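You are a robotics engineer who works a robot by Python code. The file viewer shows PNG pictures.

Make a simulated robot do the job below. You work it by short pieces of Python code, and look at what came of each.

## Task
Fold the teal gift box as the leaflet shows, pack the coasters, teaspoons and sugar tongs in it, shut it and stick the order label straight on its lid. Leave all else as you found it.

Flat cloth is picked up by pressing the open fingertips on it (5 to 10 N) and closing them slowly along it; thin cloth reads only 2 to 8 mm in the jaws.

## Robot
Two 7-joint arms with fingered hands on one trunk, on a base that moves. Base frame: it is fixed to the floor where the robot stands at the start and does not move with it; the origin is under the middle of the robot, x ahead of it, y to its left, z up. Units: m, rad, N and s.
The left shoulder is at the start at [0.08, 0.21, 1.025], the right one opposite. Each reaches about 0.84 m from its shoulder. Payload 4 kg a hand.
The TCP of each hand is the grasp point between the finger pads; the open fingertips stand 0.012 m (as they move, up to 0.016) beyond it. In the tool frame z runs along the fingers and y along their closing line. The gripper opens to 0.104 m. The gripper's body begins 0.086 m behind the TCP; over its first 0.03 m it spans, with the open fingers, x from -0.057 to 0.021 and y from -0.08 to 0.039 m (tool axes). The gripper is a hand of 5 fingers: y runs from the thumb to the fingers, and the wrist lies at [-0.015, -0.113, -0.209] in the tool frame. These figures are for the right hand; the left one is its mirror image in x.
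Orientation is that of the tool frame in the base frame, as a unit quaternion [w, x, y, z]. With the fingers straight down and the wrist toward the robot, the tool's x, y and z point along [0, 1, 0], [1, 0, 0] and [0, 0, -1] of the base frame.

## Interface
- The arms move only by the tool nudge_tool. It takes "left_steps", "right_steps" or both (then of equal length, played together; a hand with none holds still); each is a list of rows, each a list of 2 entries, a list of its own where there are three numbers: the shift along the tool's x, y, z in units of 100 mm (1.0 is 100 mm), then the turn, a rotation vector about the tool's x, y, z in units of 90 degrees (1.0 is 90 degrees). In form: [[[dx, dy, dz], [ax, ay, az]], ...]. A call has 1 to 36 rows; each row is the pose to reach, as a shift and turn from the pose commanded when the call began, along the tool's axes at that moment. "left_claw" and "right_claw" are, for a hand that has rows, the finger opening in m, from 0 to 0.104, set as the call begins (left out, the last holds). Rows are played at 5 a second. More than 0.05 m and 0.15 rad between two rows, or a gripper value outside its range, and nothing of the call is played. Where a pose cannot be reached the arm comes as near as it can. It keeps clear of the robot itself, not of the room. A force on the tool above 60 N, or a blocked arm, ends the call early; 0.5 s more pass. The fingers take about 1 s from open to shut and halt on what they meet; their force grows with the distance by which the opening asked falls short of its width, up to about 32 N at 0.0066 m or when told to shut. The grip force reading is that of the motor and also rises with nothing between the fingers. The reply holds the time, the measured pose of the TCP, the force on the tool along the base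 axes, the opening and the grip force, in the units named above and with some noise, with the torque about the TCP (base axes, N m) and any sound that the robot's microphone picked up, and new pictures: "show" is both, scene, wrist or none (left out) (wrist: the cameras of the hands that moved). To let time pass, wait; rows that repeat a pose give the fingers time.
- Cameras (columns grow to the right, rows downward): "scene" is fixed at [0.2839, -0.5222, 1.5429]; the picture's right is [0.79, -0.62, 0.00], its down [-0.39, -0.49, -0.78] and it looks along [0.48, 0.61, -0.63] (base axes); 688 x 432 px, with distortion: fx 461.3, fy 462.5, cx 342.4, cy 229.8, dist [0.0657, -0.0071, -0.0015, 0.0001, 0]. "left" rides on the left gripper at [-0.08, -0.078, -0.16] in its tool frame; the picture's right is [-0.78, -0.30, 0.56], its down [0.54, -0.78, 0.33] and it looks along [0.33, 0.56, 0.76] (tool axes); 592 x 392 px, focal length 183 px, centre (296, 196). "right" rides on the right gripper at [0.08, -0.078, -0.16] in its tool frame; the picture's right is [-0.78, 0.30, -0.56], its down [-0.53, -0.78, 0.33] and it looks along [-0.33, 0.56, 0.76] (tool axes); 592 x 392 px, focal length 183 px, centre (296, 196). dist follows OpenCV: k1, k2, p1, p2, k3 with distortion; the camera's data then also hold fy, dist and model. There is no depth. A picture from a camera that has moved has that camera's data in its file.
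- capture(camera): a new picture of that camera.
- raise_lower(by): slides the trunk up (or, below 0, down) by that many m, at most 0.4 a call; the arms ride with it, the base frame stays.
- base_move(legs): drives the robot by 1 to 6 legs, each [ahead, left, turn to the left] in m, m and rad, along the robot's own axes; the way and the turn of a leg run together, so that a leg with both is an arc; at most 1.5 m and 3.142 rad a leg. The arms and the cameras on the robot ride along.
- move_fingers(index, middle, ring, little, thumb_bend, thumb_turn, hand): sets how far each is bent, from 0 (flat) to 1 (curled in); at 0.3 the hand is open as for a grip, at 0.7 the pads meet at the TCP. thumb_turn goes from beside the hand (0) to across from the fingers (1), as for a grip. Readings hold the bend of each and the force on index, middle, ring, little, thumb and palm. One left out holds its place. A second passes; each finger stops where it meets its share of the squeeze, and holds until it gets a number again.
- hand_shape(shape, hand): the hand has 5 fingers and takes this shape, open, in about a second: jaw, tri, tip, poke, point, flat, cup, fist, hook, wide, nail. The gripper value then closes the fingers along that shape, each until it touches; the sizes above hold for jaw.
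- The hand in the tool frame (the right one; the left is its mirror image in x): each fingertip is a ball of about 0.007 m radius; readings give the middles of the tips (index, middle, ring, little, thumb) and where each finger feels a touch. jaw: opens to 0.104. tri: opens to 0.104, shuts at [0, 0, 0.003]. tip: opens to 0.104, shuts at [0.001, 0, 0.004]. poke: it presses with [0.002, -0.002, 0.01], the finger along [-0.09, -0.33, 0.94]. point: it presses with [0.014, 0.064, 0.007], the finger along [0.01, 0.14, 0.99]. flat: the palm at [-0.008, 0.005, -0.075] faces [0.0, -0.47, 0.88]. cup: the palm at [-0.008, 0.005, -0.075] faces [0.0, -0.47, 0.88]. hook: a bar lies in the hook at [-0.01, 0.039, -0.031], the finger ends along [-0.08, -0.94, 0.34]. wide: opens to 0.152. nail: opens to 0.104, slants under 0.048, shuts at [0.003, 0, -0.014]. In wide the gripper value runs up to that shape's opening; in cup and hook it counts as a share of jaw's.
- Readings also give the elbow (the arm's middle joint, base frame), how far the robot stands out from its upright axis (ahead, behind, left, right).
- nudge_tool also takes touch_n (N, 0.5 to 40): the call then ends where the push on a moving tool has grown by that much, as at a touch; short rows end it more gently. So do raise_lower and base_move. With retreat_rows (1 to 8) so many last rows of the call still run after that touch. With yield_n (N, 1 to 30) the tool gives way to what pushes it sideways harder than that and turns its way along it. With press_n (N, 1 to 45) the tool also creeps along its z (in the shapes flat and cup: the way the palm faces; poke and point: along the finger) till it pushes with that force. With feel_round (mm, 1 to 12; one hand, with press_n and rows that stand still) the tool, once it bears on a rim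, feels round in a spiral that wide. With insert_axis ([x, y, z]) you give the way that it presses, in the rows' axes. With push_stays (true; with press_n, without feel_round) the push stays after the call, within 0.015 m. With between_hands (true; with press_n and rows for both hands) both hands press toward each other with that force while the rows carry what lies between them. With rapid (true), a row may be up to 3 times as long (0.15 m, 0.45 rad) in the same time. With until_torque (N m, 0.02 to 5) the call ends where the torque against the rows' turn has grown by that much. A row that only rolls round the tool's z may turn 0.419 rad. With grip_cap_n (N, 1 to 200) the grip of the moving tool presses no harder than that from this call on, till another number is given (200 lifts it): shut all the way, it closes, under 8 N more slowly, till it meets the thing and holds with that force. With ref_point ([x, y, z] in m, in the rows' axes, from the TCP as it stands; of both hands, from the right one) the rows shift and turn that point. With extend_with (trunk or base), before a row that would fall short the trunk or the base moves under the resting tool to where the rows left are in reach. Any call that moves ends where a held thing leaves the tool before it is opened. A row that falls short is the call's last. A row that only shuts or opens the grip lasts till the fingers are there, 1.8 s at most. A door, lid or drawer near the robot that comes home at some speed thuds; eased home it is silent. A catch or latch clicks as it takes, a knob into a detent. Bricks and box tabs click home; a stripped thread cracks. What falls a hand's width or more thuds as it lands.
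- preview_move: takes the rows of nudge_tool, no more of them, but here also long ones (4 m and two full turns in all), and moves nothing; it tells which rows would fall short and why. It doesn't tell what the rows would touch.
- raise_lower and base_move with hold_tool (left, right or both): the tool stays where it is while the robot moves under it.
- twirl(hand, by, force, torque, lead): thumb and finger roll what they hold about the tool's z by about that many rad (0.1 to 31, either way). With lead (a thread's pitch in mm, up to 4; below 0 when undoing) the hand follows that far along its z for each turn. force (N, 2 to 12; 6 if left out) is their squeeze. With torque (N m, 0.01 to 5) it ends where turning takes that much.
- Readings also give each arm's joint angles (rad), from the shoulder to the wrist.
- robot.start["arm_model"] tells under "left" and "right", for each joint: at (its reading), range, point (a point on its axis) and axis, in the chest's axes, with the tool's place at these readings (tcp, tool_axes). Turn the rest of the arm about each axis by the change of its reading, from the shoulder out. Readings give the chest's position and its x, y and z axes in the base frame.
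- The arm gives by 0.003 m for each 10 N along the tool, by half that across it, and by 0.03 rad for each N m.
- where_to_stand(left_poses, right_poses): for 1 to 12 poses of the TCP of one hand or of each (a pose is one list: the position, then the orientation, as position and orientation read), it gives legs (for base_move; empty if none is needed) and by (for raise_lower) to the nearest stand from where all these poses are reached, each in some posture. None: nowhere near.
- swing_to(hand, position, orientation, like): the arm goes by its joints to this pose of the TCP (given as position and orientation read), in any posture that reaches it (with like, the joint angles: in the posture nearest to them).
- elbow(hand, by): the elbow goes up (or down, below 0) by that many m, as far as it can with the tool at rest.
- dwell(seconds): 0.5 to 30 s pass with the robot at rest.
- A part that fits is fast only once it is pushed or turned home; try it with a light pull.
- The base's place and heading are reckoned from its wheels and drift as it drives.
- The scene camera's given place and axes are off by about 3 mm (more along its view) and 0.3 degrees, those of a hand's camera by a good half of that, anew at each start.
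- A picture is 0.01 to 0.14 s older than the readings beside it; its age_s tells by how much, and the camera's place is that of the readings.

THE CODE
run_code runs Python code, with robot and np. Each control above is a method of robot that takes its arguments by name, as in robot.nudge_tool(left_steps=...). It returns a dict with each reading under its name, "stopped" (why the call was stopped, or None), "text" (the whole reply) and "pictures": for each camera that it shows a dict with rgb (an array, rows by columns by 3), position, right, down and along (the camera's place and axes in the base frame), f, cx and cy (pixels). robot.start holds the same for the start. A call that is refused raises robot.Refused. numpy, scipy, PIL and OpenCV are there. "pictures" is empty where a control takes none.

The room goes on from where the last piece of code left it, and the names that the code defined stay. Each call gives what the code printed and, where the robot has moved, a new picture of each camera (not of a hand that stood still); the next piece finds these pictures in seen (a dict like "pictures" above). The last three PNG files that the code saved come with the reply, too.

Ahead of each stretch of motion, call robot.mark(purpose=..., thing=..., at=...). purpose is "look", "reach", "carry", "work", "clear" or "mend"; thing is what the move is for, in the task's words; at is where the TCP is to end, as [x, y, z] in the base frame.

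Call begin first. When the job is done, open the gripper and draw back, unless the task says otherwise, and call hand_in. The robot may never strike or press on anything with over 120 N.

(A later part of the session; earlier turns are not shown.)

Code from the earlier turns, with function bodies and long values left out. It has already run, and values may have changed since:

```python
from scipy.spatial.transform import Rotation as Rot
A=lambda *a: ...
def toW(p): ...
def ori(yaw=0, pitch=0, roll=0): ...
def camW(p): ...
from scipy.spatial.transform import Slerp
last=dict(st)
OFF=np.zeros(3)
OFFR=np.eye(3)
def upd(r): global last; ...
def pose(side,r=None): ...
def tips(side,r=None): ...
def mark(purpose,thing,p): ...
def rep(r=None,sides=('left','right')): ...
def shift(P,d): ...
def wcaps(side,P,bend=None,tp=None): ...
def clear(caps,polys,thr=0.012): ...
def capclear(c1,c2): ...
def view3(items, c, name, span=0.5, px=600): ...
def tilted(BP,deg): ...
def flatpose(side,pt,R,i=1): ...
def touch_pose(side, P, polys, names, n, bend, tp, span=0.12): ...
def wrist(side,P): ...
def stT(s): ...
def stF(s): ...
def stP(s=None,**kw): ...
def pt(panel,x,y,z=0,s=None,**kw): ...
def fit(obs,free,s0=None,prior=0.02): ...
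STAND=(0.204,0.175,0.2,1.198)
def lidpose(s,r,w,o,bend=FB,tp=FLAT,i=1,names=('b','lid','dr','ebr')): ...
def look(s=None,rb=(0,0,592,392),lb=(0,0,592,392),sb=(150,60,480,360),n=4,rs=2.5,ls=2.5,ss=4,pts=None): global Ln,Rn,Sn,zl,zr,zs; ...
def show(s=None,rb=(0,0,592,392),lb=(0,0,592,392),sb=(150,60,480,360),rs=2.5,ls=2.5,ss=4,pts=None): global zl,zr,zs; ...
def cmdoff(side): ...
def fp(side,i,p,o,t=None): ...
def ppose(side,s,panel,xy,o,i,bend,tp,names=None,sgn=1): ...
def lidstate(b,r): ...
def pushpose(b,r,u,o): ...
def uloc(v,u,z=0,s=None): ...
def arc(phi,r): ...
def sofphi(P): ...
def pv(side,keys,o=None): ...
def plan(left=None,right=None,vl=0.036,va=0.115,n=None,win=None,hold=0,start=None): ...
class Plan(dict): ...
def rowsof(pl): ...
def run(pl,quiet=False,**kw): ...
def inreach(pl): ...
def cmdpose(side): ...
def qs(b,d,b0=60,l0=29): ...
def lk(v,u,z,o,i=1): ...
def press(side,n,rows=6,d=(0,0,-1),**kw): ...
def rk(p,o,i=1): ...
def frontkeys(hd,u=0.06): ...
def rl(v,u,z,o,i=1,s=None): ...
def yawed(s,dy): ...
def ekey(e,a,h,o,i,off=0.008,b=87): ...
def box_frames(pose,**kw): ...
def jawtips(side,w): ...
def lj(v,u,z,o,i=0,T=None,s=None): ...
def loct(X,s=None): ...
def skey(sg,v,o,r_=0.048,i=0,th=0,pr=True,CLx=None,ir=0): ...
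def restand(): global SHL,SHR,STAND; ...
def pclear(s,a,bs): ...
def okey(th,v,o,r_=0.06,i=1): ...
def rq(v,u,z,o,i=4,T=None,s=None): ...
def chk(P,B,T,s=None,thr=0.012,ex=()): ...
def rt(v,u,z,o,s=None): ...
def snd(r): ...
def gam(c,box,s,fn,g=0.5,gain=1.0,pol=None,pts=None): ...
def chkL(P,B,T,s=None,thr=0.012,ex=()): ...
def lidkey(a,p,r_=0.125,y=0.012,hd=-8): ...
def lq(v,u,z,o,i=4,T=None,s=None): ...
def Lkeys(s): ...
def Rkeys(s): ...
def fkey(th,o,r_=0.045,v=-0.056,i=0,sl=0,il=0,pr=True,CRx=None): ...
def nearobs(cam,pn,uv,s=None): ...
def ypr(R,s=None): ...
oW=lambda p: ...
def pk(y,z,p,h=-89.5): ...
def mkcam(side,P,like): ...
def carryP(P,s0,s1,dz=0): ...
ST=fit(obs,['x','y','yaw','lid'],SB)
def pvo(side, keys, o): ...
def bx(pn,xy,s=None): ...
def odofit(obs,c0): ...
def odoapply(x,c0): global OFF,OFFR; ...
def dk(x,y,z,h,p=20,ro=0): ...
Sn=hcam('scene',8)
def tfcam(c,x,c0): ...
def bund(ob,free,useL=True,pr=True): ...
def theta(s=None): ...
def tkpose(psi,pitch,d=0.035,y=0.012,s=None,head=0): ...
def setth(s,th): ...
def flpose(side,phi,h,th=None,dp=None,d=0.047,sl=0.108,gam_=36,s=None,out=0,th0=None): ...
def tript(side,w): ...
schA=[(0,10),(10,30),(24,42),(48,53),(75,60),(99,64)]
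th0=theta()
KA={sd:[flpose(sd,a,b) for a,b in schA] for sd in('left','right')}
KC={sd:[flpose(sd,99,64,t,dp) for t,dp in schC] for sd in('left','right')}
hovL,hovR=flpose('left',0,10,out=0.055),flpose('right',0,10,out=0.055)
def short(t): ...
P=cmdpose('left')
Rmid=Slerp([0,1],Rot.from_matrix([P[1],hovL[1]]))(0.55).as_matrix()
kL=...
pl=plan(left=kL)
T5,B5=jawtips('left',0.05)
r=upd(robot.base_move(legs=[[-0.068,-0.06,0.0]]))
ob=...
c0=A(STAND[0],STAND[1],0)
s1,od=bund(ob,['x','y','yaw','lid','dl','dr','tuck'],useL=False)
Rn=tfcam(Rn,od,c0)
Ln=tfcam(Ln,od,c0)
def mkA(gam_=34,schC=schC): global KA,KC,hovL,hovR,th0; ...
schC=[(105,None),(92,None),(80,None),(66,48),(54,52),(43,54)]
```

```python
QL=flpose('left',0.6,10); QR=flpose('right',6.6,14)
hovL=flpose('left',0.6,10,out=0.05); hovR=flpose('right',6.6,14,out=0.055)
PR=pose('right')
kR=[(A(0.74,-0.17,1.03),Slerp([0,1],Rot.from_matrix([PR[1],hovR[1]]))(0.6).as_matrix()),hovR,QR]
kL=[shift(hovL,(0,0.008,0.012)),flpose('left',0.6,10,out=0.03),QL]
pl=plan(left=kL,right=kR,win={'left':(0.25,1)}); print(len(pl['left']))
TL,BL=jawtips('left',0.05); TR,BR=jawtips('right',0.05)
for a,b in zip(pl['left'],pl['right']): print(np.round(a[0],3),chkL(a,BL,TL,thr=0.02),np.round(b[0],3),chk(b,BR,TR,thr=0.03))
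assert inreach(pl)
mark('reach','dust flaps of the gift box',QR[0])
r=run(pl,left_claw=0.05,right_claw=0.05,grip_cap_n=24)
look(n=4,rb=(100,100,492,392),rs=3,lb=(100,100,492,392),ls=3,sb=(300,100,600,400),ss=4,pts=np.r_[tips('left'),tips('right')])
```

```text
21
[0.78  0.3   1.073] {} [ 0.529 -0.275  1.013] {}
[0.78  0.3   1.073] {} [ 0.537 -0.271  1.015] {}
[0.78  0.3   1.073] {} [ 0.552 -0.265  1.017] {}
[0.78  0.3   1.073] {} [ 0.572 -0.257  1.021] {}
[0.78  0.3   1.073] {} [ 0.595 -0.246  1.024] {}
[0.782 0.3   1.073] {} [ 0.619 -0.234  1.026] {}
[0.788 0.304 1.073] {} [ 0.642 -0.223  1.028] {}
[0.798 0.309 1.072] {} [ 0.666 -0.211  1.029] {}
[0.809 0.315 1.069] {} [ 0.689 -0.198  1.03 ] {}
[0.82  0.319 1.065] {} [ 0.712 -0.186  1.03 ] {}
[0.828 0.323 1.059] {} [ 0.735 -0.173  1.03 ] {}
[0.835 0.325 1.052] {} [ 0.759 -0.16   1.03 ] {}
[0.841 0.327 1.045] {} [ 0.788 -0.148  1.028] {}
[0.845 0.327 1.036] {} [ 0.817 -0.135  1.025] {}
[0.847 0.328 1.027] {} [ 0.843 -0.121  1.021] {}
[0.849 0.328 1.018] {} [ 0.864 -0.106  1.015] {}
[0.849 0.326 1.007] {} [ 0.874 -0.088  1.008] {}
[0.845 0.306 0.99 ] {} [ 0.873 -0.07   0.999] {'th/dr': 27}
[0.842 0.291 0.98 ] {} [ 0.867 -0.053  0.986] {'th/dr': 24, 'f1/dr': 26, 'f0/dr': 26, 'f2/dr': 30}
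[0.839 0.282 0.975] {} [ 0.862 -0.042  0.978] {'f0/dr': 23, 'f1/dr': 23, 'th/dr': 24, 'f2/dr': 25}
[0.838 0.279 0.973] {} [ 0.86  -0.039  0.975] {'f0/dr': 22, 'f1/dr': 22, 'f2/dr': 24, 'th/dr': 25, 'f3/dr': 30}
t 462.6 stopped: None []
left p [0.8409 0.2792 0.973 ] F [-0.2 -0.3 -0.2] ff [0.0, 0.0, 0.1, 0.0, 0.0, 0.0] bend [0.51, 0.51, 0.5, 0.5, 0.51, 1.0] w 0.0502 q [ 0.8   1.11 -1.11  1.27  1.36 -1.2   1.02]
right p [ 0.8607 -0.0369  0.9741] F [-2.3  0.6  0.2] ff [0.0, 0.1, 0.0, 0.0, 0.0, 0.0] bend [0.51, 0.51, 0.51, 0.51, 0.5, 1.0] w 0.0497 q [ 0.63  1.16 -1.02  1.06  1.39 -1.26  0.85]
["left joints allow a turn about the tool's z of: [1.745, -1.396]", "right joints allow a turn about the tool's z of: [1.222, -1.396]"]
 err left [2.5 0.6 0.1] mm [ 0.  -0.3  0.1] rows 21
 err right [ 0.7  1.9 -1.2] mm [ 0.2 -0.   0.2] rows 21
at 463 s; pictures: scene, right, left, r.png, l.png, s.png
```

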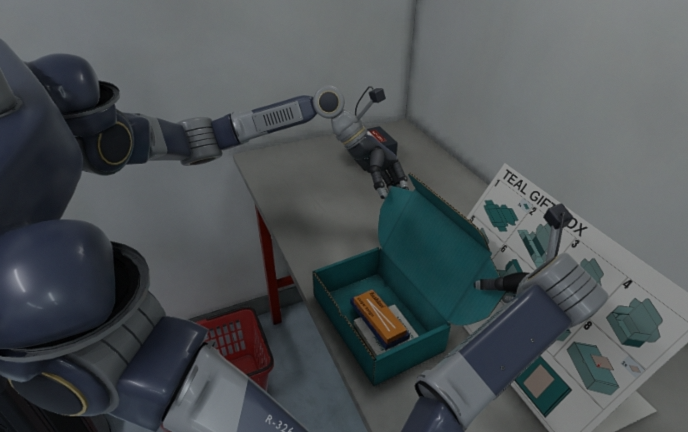

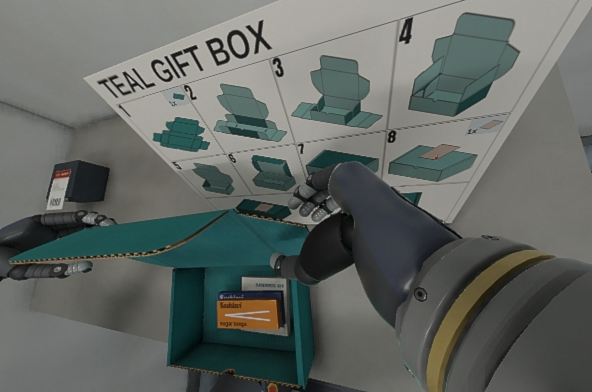

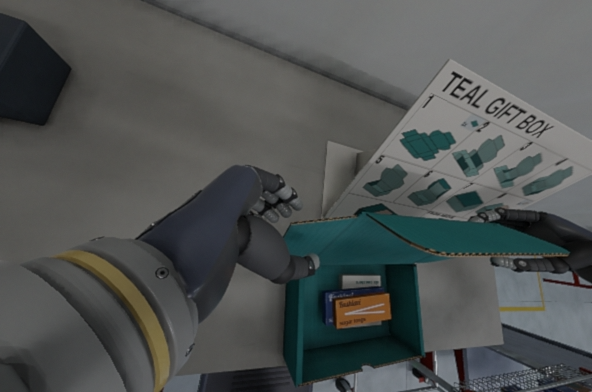

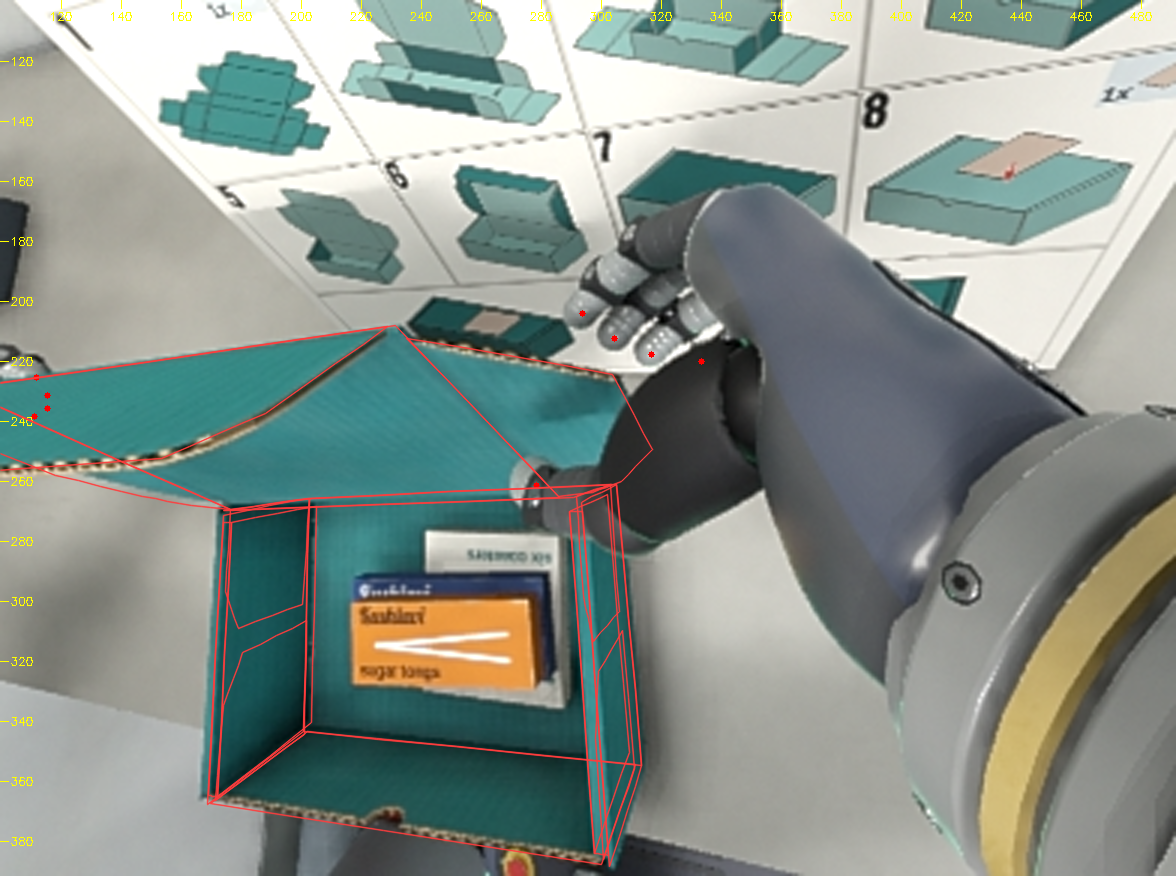

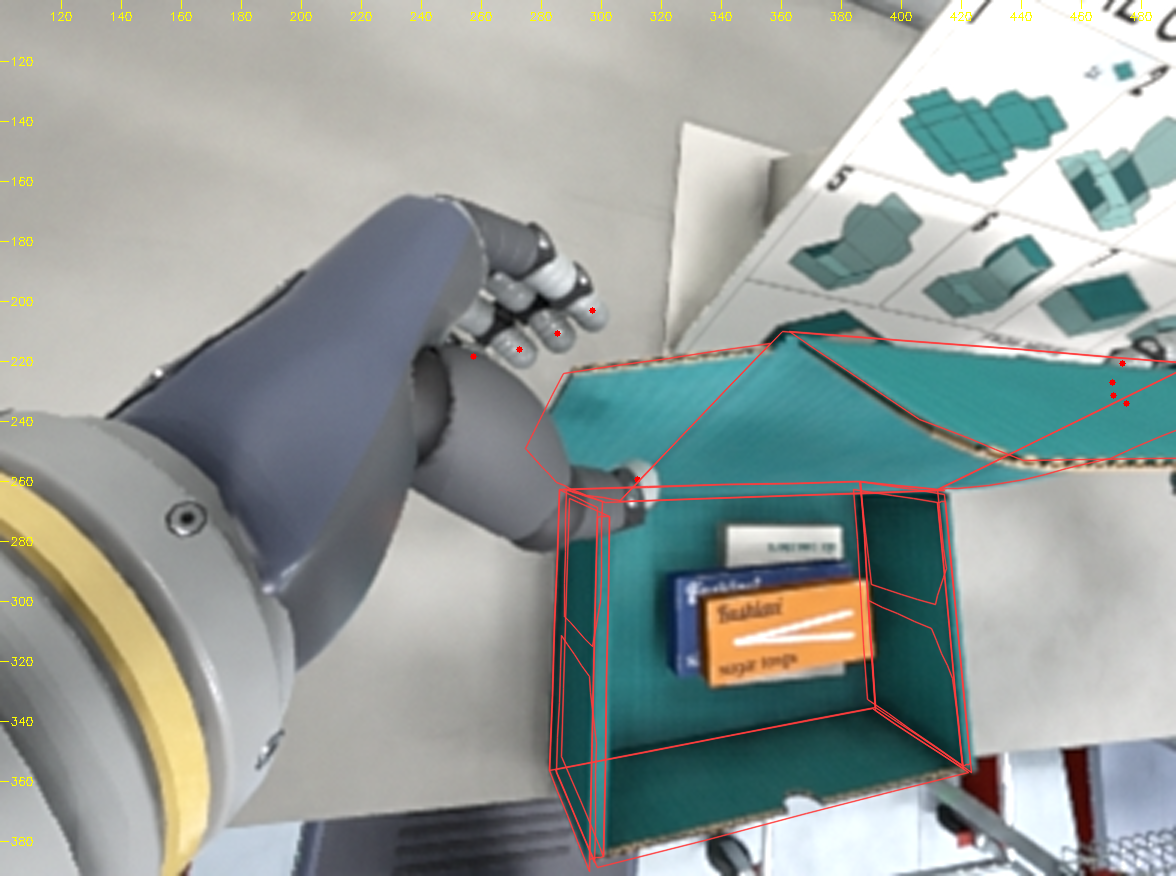

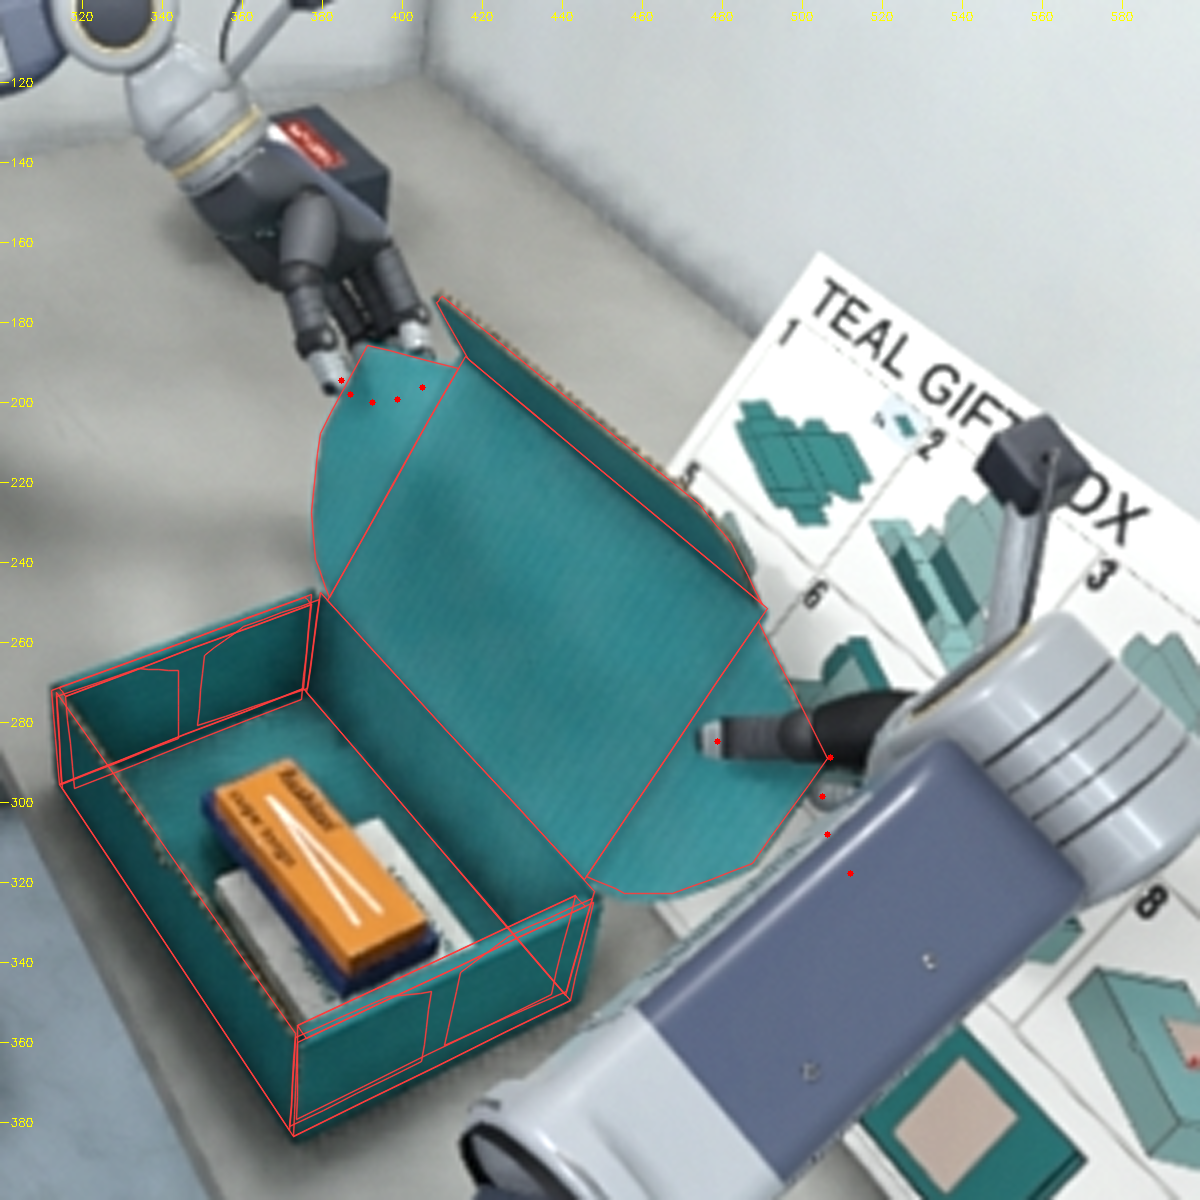

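```python
mark('work','dust flaps of the gift box',KA['right'][-1][0])
for sd in ('right','left'):
    r=upd(robot.move_fingers(index=0.76,middle=0.76,thumb_bend=0.76,ring=0.4,little=0.4,hand=sd))
rep(r)
for sd in ('left','right'): print(np.round(last[sd+'_fingertips'],4).tolist(), last.get(sd+'_touch'))
look(n=2,rb=(100,100,492,392),rs=3,lb=(100,100,492,392),ls=3,sb=(300,100,600,400),ss=4,pts=np.r_[tips('left'),tips('right')])
```

```text
t 465.8 stopped: None []
left p [0.841  0.2791 0.973 ] F [-0.3 -1.   0.7] ff [8.0, 5.3, 0.0, 0.0, 12.9, 0.0] bend [0.71, 0.71, 0.4, 0.44, 0.72, 1.0] w 0.0 q [ 0.8   1.11 -1.11  1.26  1.36 -1.2   1.02]
right p [ 0.8598 -0.0385  0.9758] F [0.1 0.4 1.7] ff [8.7, 7.8, 0.0, 0.0, 17.1, 0.0] bend [0.7, 0.7, 0.4, 0.4, 0.76, 1.0] w 0.0 q [ 0.63  1.16 -1.02  1.05  1.39 -1.26  0.84]
[[-0.0066, 0.0096, 0.0002], [0.0107, 0.0091, -0.0025], [0.0278, 0.0469, 0.0004], [0.0416, 0.0447, -0.0126], [-0.0037, -0.0029, 0.0017]] [[-0.0071, 0.0046, 0.0004], [0.0113, 0.0042, -0.0021], None, None, [-0.0037, 0.002, 0.001]]
[[0.0062, 0.0121, 0.0003], [-0.0106, 0.0107, -0.0004], [-0.0264, 0.046, 0.0004], [-0.0434, 0.0482, -0.0137], [0.0032, 0.0, 0.0012]] [[0.0068, 0.0073, 0.0007], [-0.0104, 0.0058, -0.0007], None, None, [0.002, 0.0031, 0.001]]
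at 466 s; pictures: scene, right, left, r.png, l.png, s.png
```

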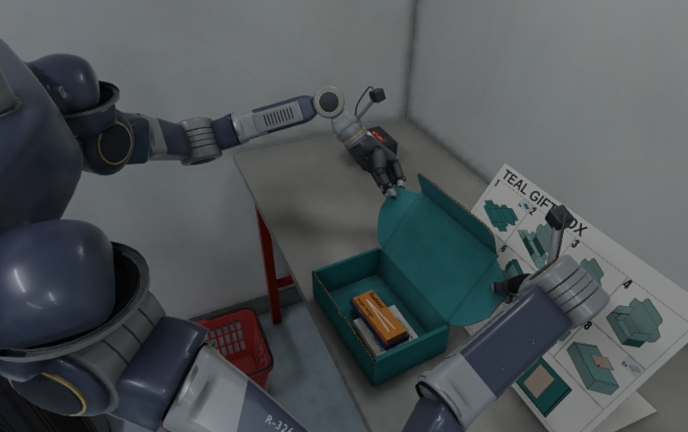

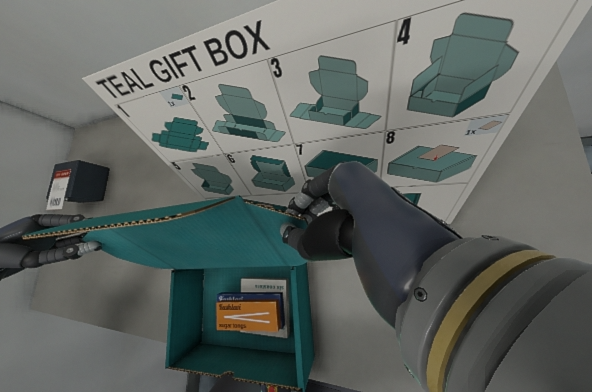

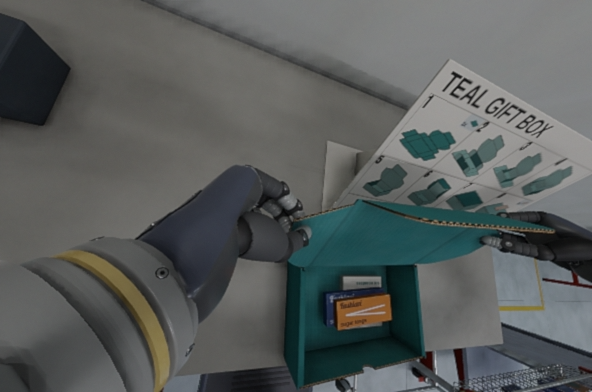

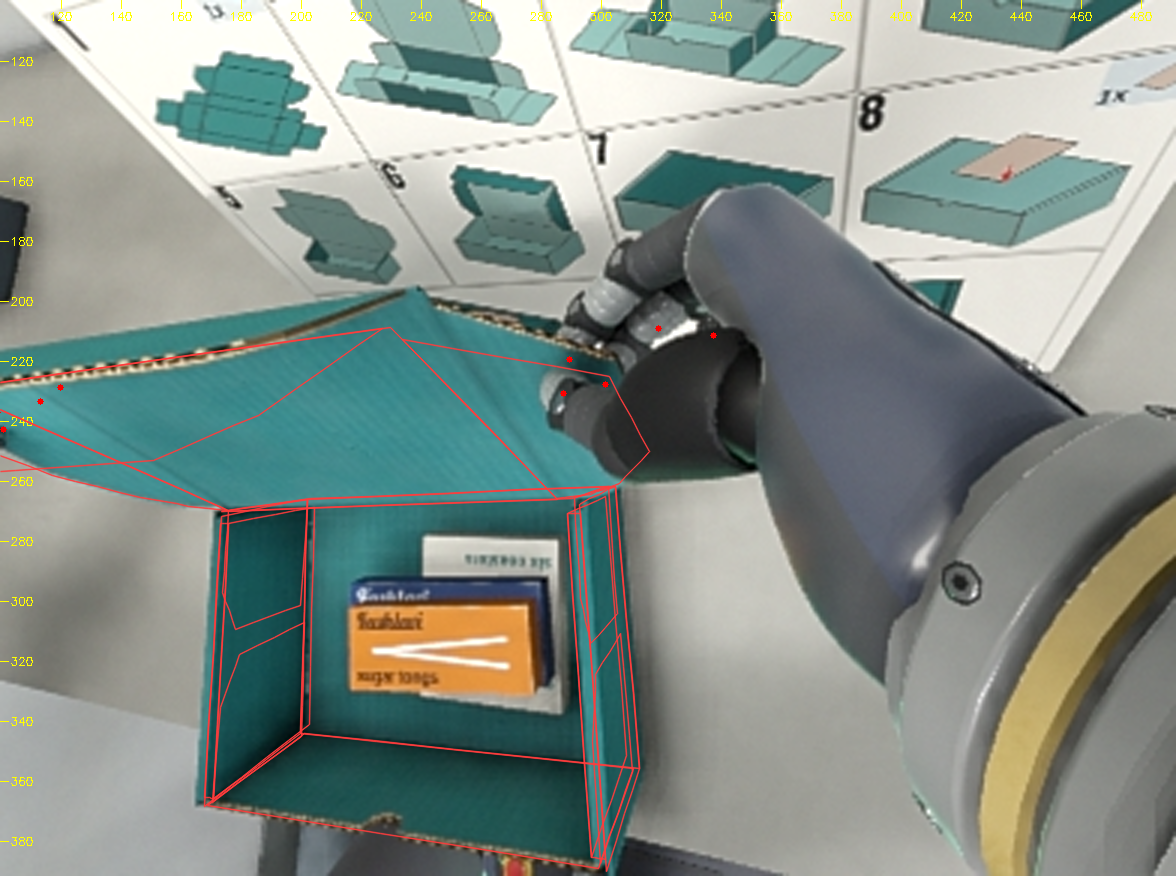

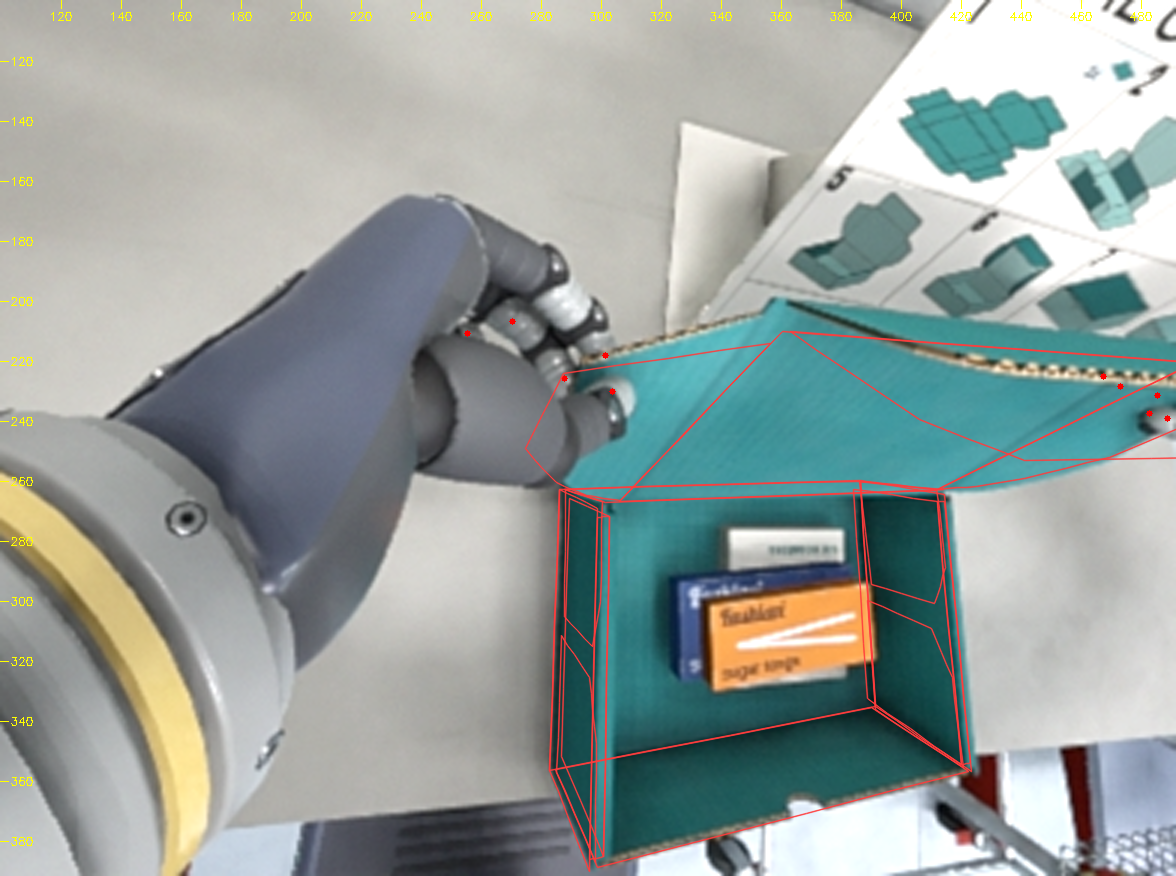

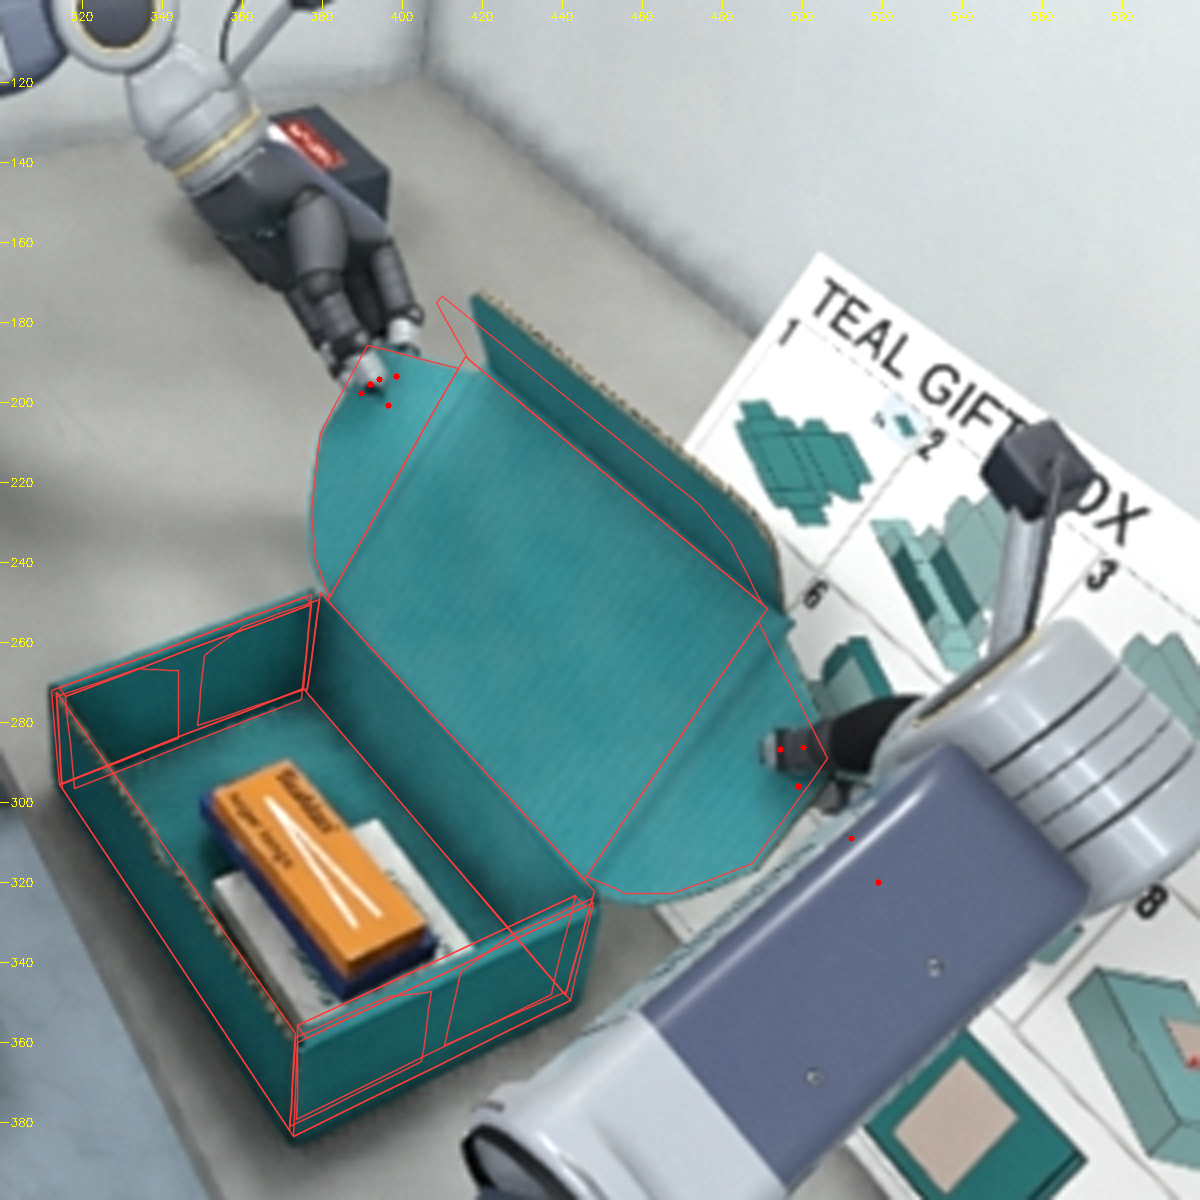

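```python
TP={'left':A(-0.002,0.003,0.0005),'right':A(0.002,0.005,0.0005)}
def flp(side,*a,**k):
    k.setdefault('d',0.049); k.setdefault('sl',0.109)
    p,R=flpose(side,*a,**k); X=p+R@A(0.002*(1 if side=='left' else -1),0,0.003); return (X-R@TP[side],R)
schA=[(14,28),(28,41),(50,52),(75,60),(99,64)]
KA={sd:[flp(sd,a,b) for a,b in schA] for sd in('left','right')}
pl=plan(left=KA['left'][:3],right=KA['right'][:3],va=0.085); assert inreach(pl)
r=run(pl); print(r['left_moment'],r['right_moment'])
look({**ST,'dl':50,'dr':50},n=2,rb=(100,100,492,392),rs=3,lb=(100,100,492,392),ls=3,sb=(300,100,600,400),ss=4,pts=np.r_[tips('left'),tips('right')])
```

```text
t 468.5 stopped: None []
left p [0.8014 0.2595 0.9902] F [-0.4  2.7  0.2] ff [8.7, 6.6, 0.0, 0.1, 13.4, 0.0] bend [0.71, 0.7, 0.4, 0.4, 0.71, 1.0] w 0.0 q [ 0.67  1.25 -1.3   1.71  0.74 -1.62  2.18]
right p [ 0.8251 -0.0243  0.9874] F [ 1.2 -3.8  0.8] ff [9.3, 8.6, 0.1, 0.0, 15.6, 0.1] bend [0.69, 0.68, 0.4, 0.4, 0.76, 1.0] w 0.0 q [ 0.62  1.23 -1.25  1.59  0.76 -1.5   1.93]
["left joints allow a turn about the tool's z of: [1.745, -1.222]", "right joints allow a turn about the tool's z of: [1.745, -1.222]"]
 err left [-1.9  1.9  1.3] mm [ 0.1 -0.1  0.3] rows 11
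 err right [-0.  -2.1 -2.1] mm [-0.7 -0.6 -0.6] rows 11
[0.01, 0.01, -0.03] [-0.04, -0.05, 0.01]
at 468 s; pictures: scene, right, left, r.png, l.png, s.png
```

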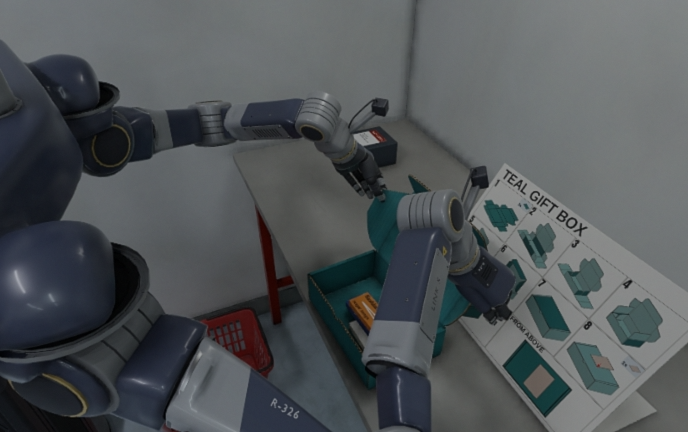

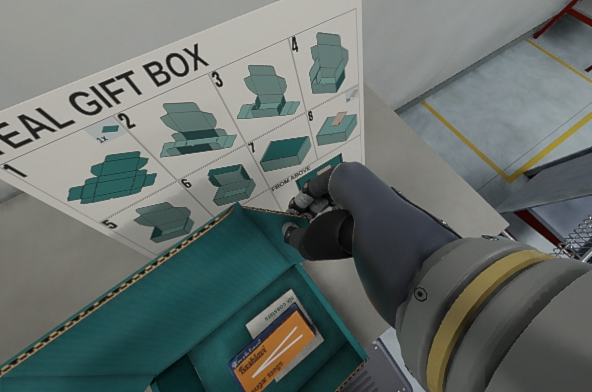

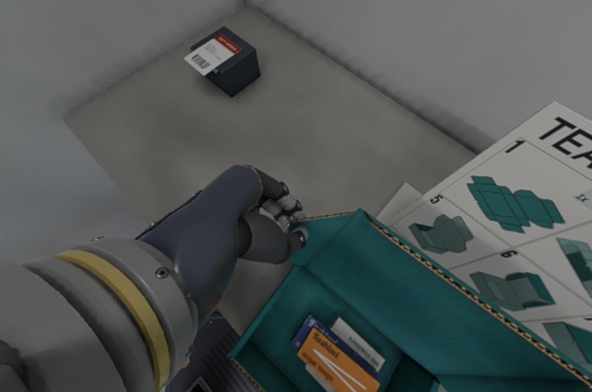

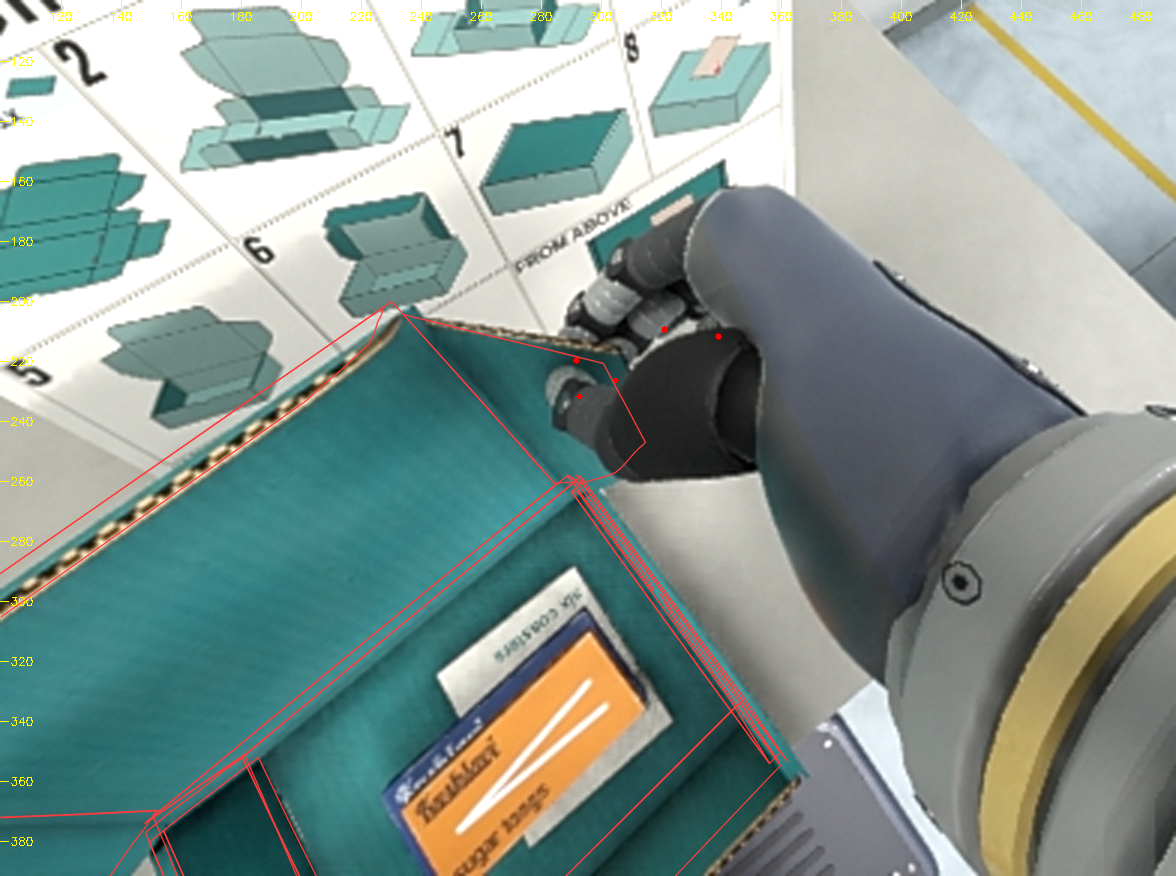

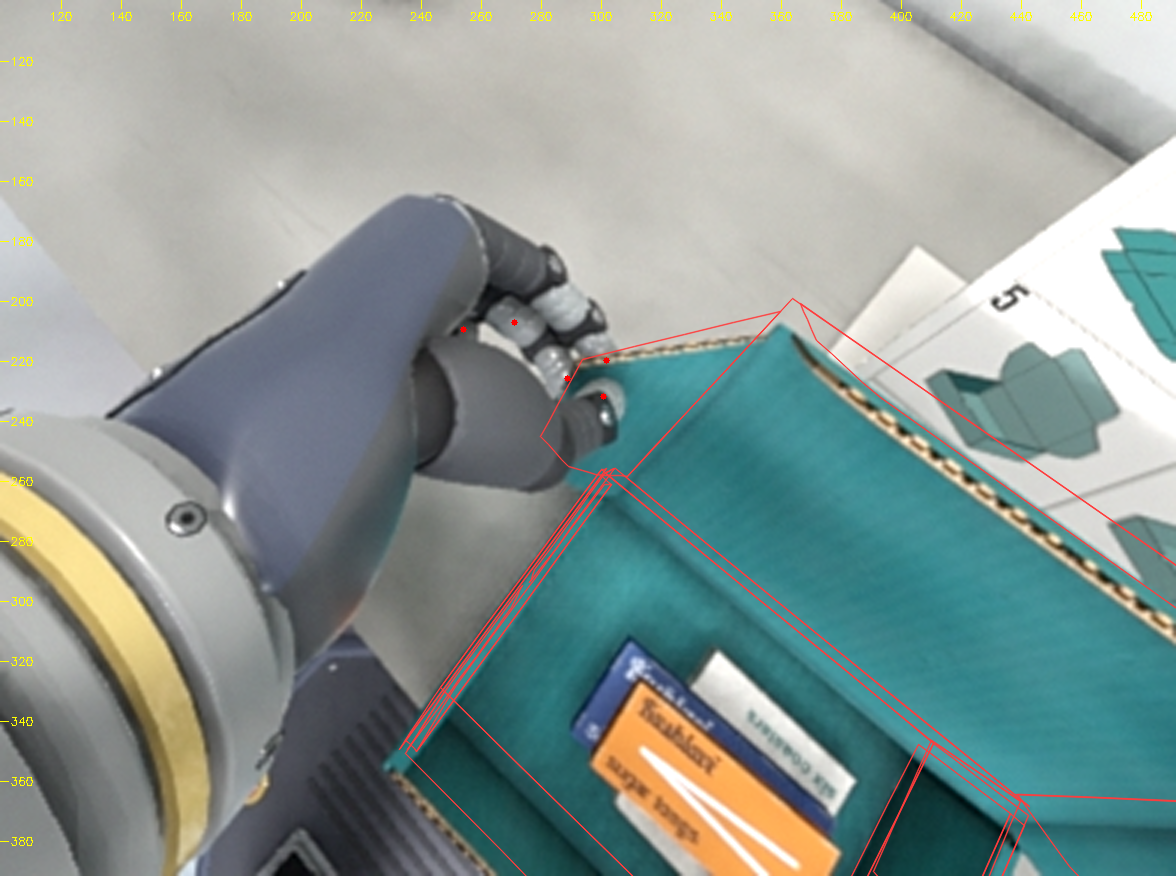

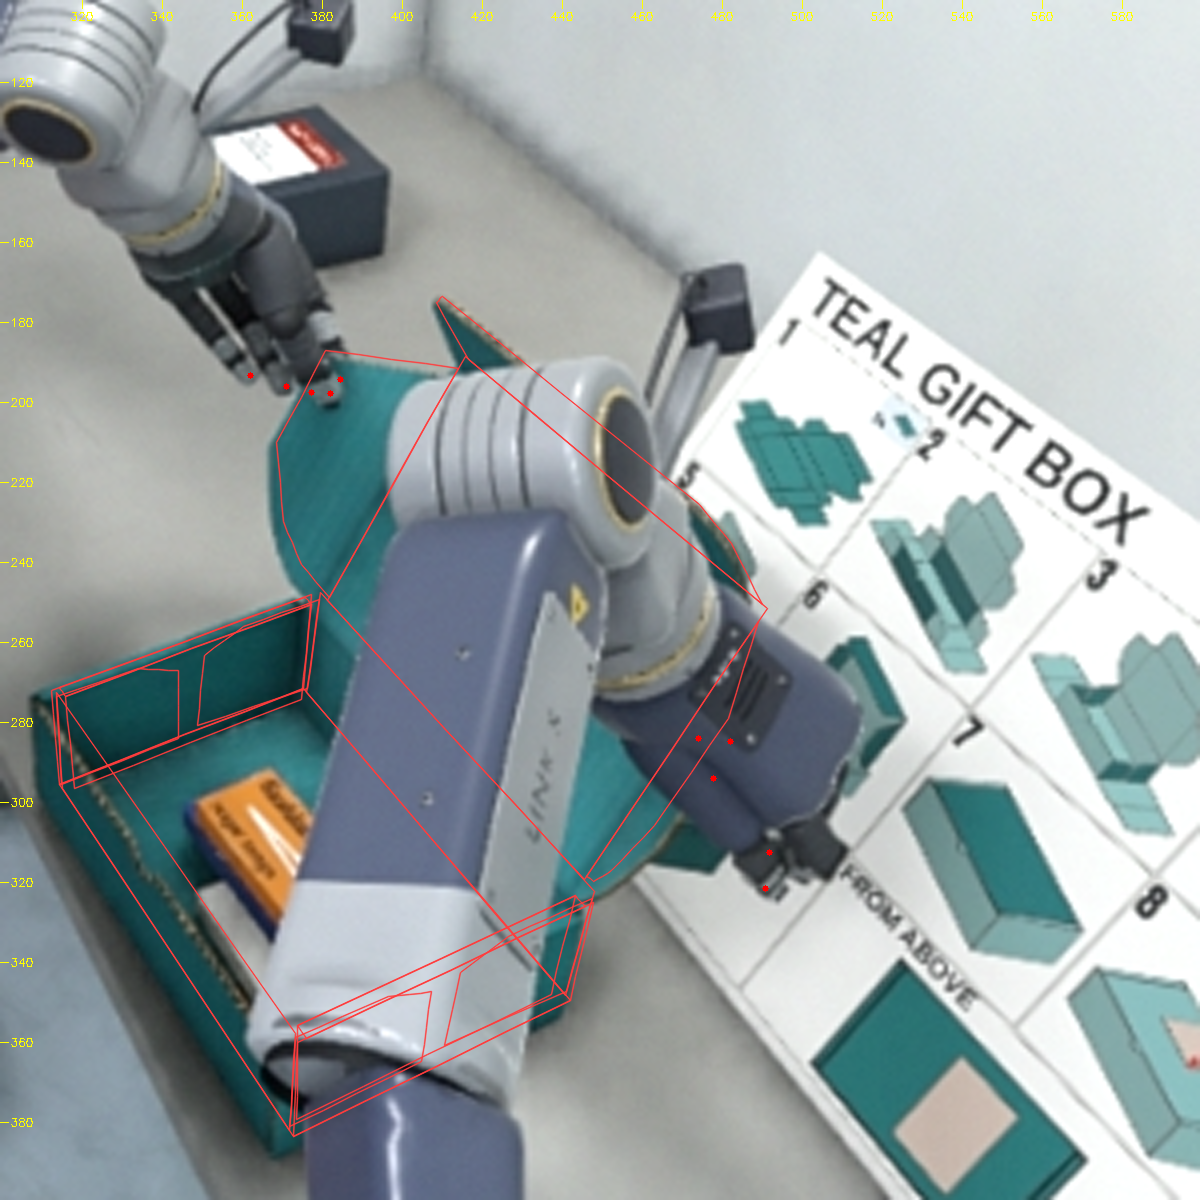

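```python
obs=[(Sn,'floor',(-0.0795,0.1235),A(308.5,297)),(Sn,'floor',(-0.0795,-0.1235),A(368,389)),(Sn,'ol',(0.072,0.0795),A(307.5,273.5)),(Sn,'tuck',(0.061,0.1),A(409.5,174)),(Sn,'dl',(0.065,-0.068),A(367,213)),
(Rn,'lid',(0.155,-0.111),A(237,202.5)),(Rn,'dr',(0.065,0.125),A(307,216)),(Rn,'orr',(0.072,0.0795),A(301,263)),(Rn,'orr',(0.072,-0.0795),A(368,358)),
(Ln,'lid',(0.155,0.111),A(359,208)),(Ln,'ol',(0.072,0.0795),A(228.5,355)),(Ln,'dl',(0.065,-0.125),A(291,220))]
print(np.round(bx('ol',(0.072,0.0795)),3))
s=fit(obs,['x','y','yaw','lid','dl','dr'],{**ST,'dl':50,'dr':50}); print(theta(s))
def pinchloc(s):
    out={}
    for sd,k in(('left','dl'),('right','dr')):
        t=tips(sd); X=(t[4]+(t[0]+t[1])/2)/2; F=stF(s); T=F[k][0]; v=X-T[:3,3]; out[sd]=np.round([v@T[:3,0],v@F['lid'][0][:3,0],v@T[:3,2]],4)
    return out
print(pinchloc(s))
show(s,rb=(100,100,492,392),rs=3,lb=(100,100,492,392),ls=3,sb=(280,150,560,400),ss=4,pts=np.r_[tips('left'),tips('right')])
```

```text
[0.627 0.224 0.873]
{'x': 0.7058, 'y': 0.1055, 'yaw': 4.7, 'lid': -27.5, 'dl': 44.8, 'dr': 42.4}
res [1.3 0.8 1.1 2.  2.1 1.3 0.9 4.2 1.9 4.  2.9 0.2]
121.12433320534771
{'left': array([ 0.0524,  0.11  , -0.0014]), 'right': array([0.0468, 0.1088, 0.0014])}
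at 468 s; pictures: r.png, l.png, s.png
```

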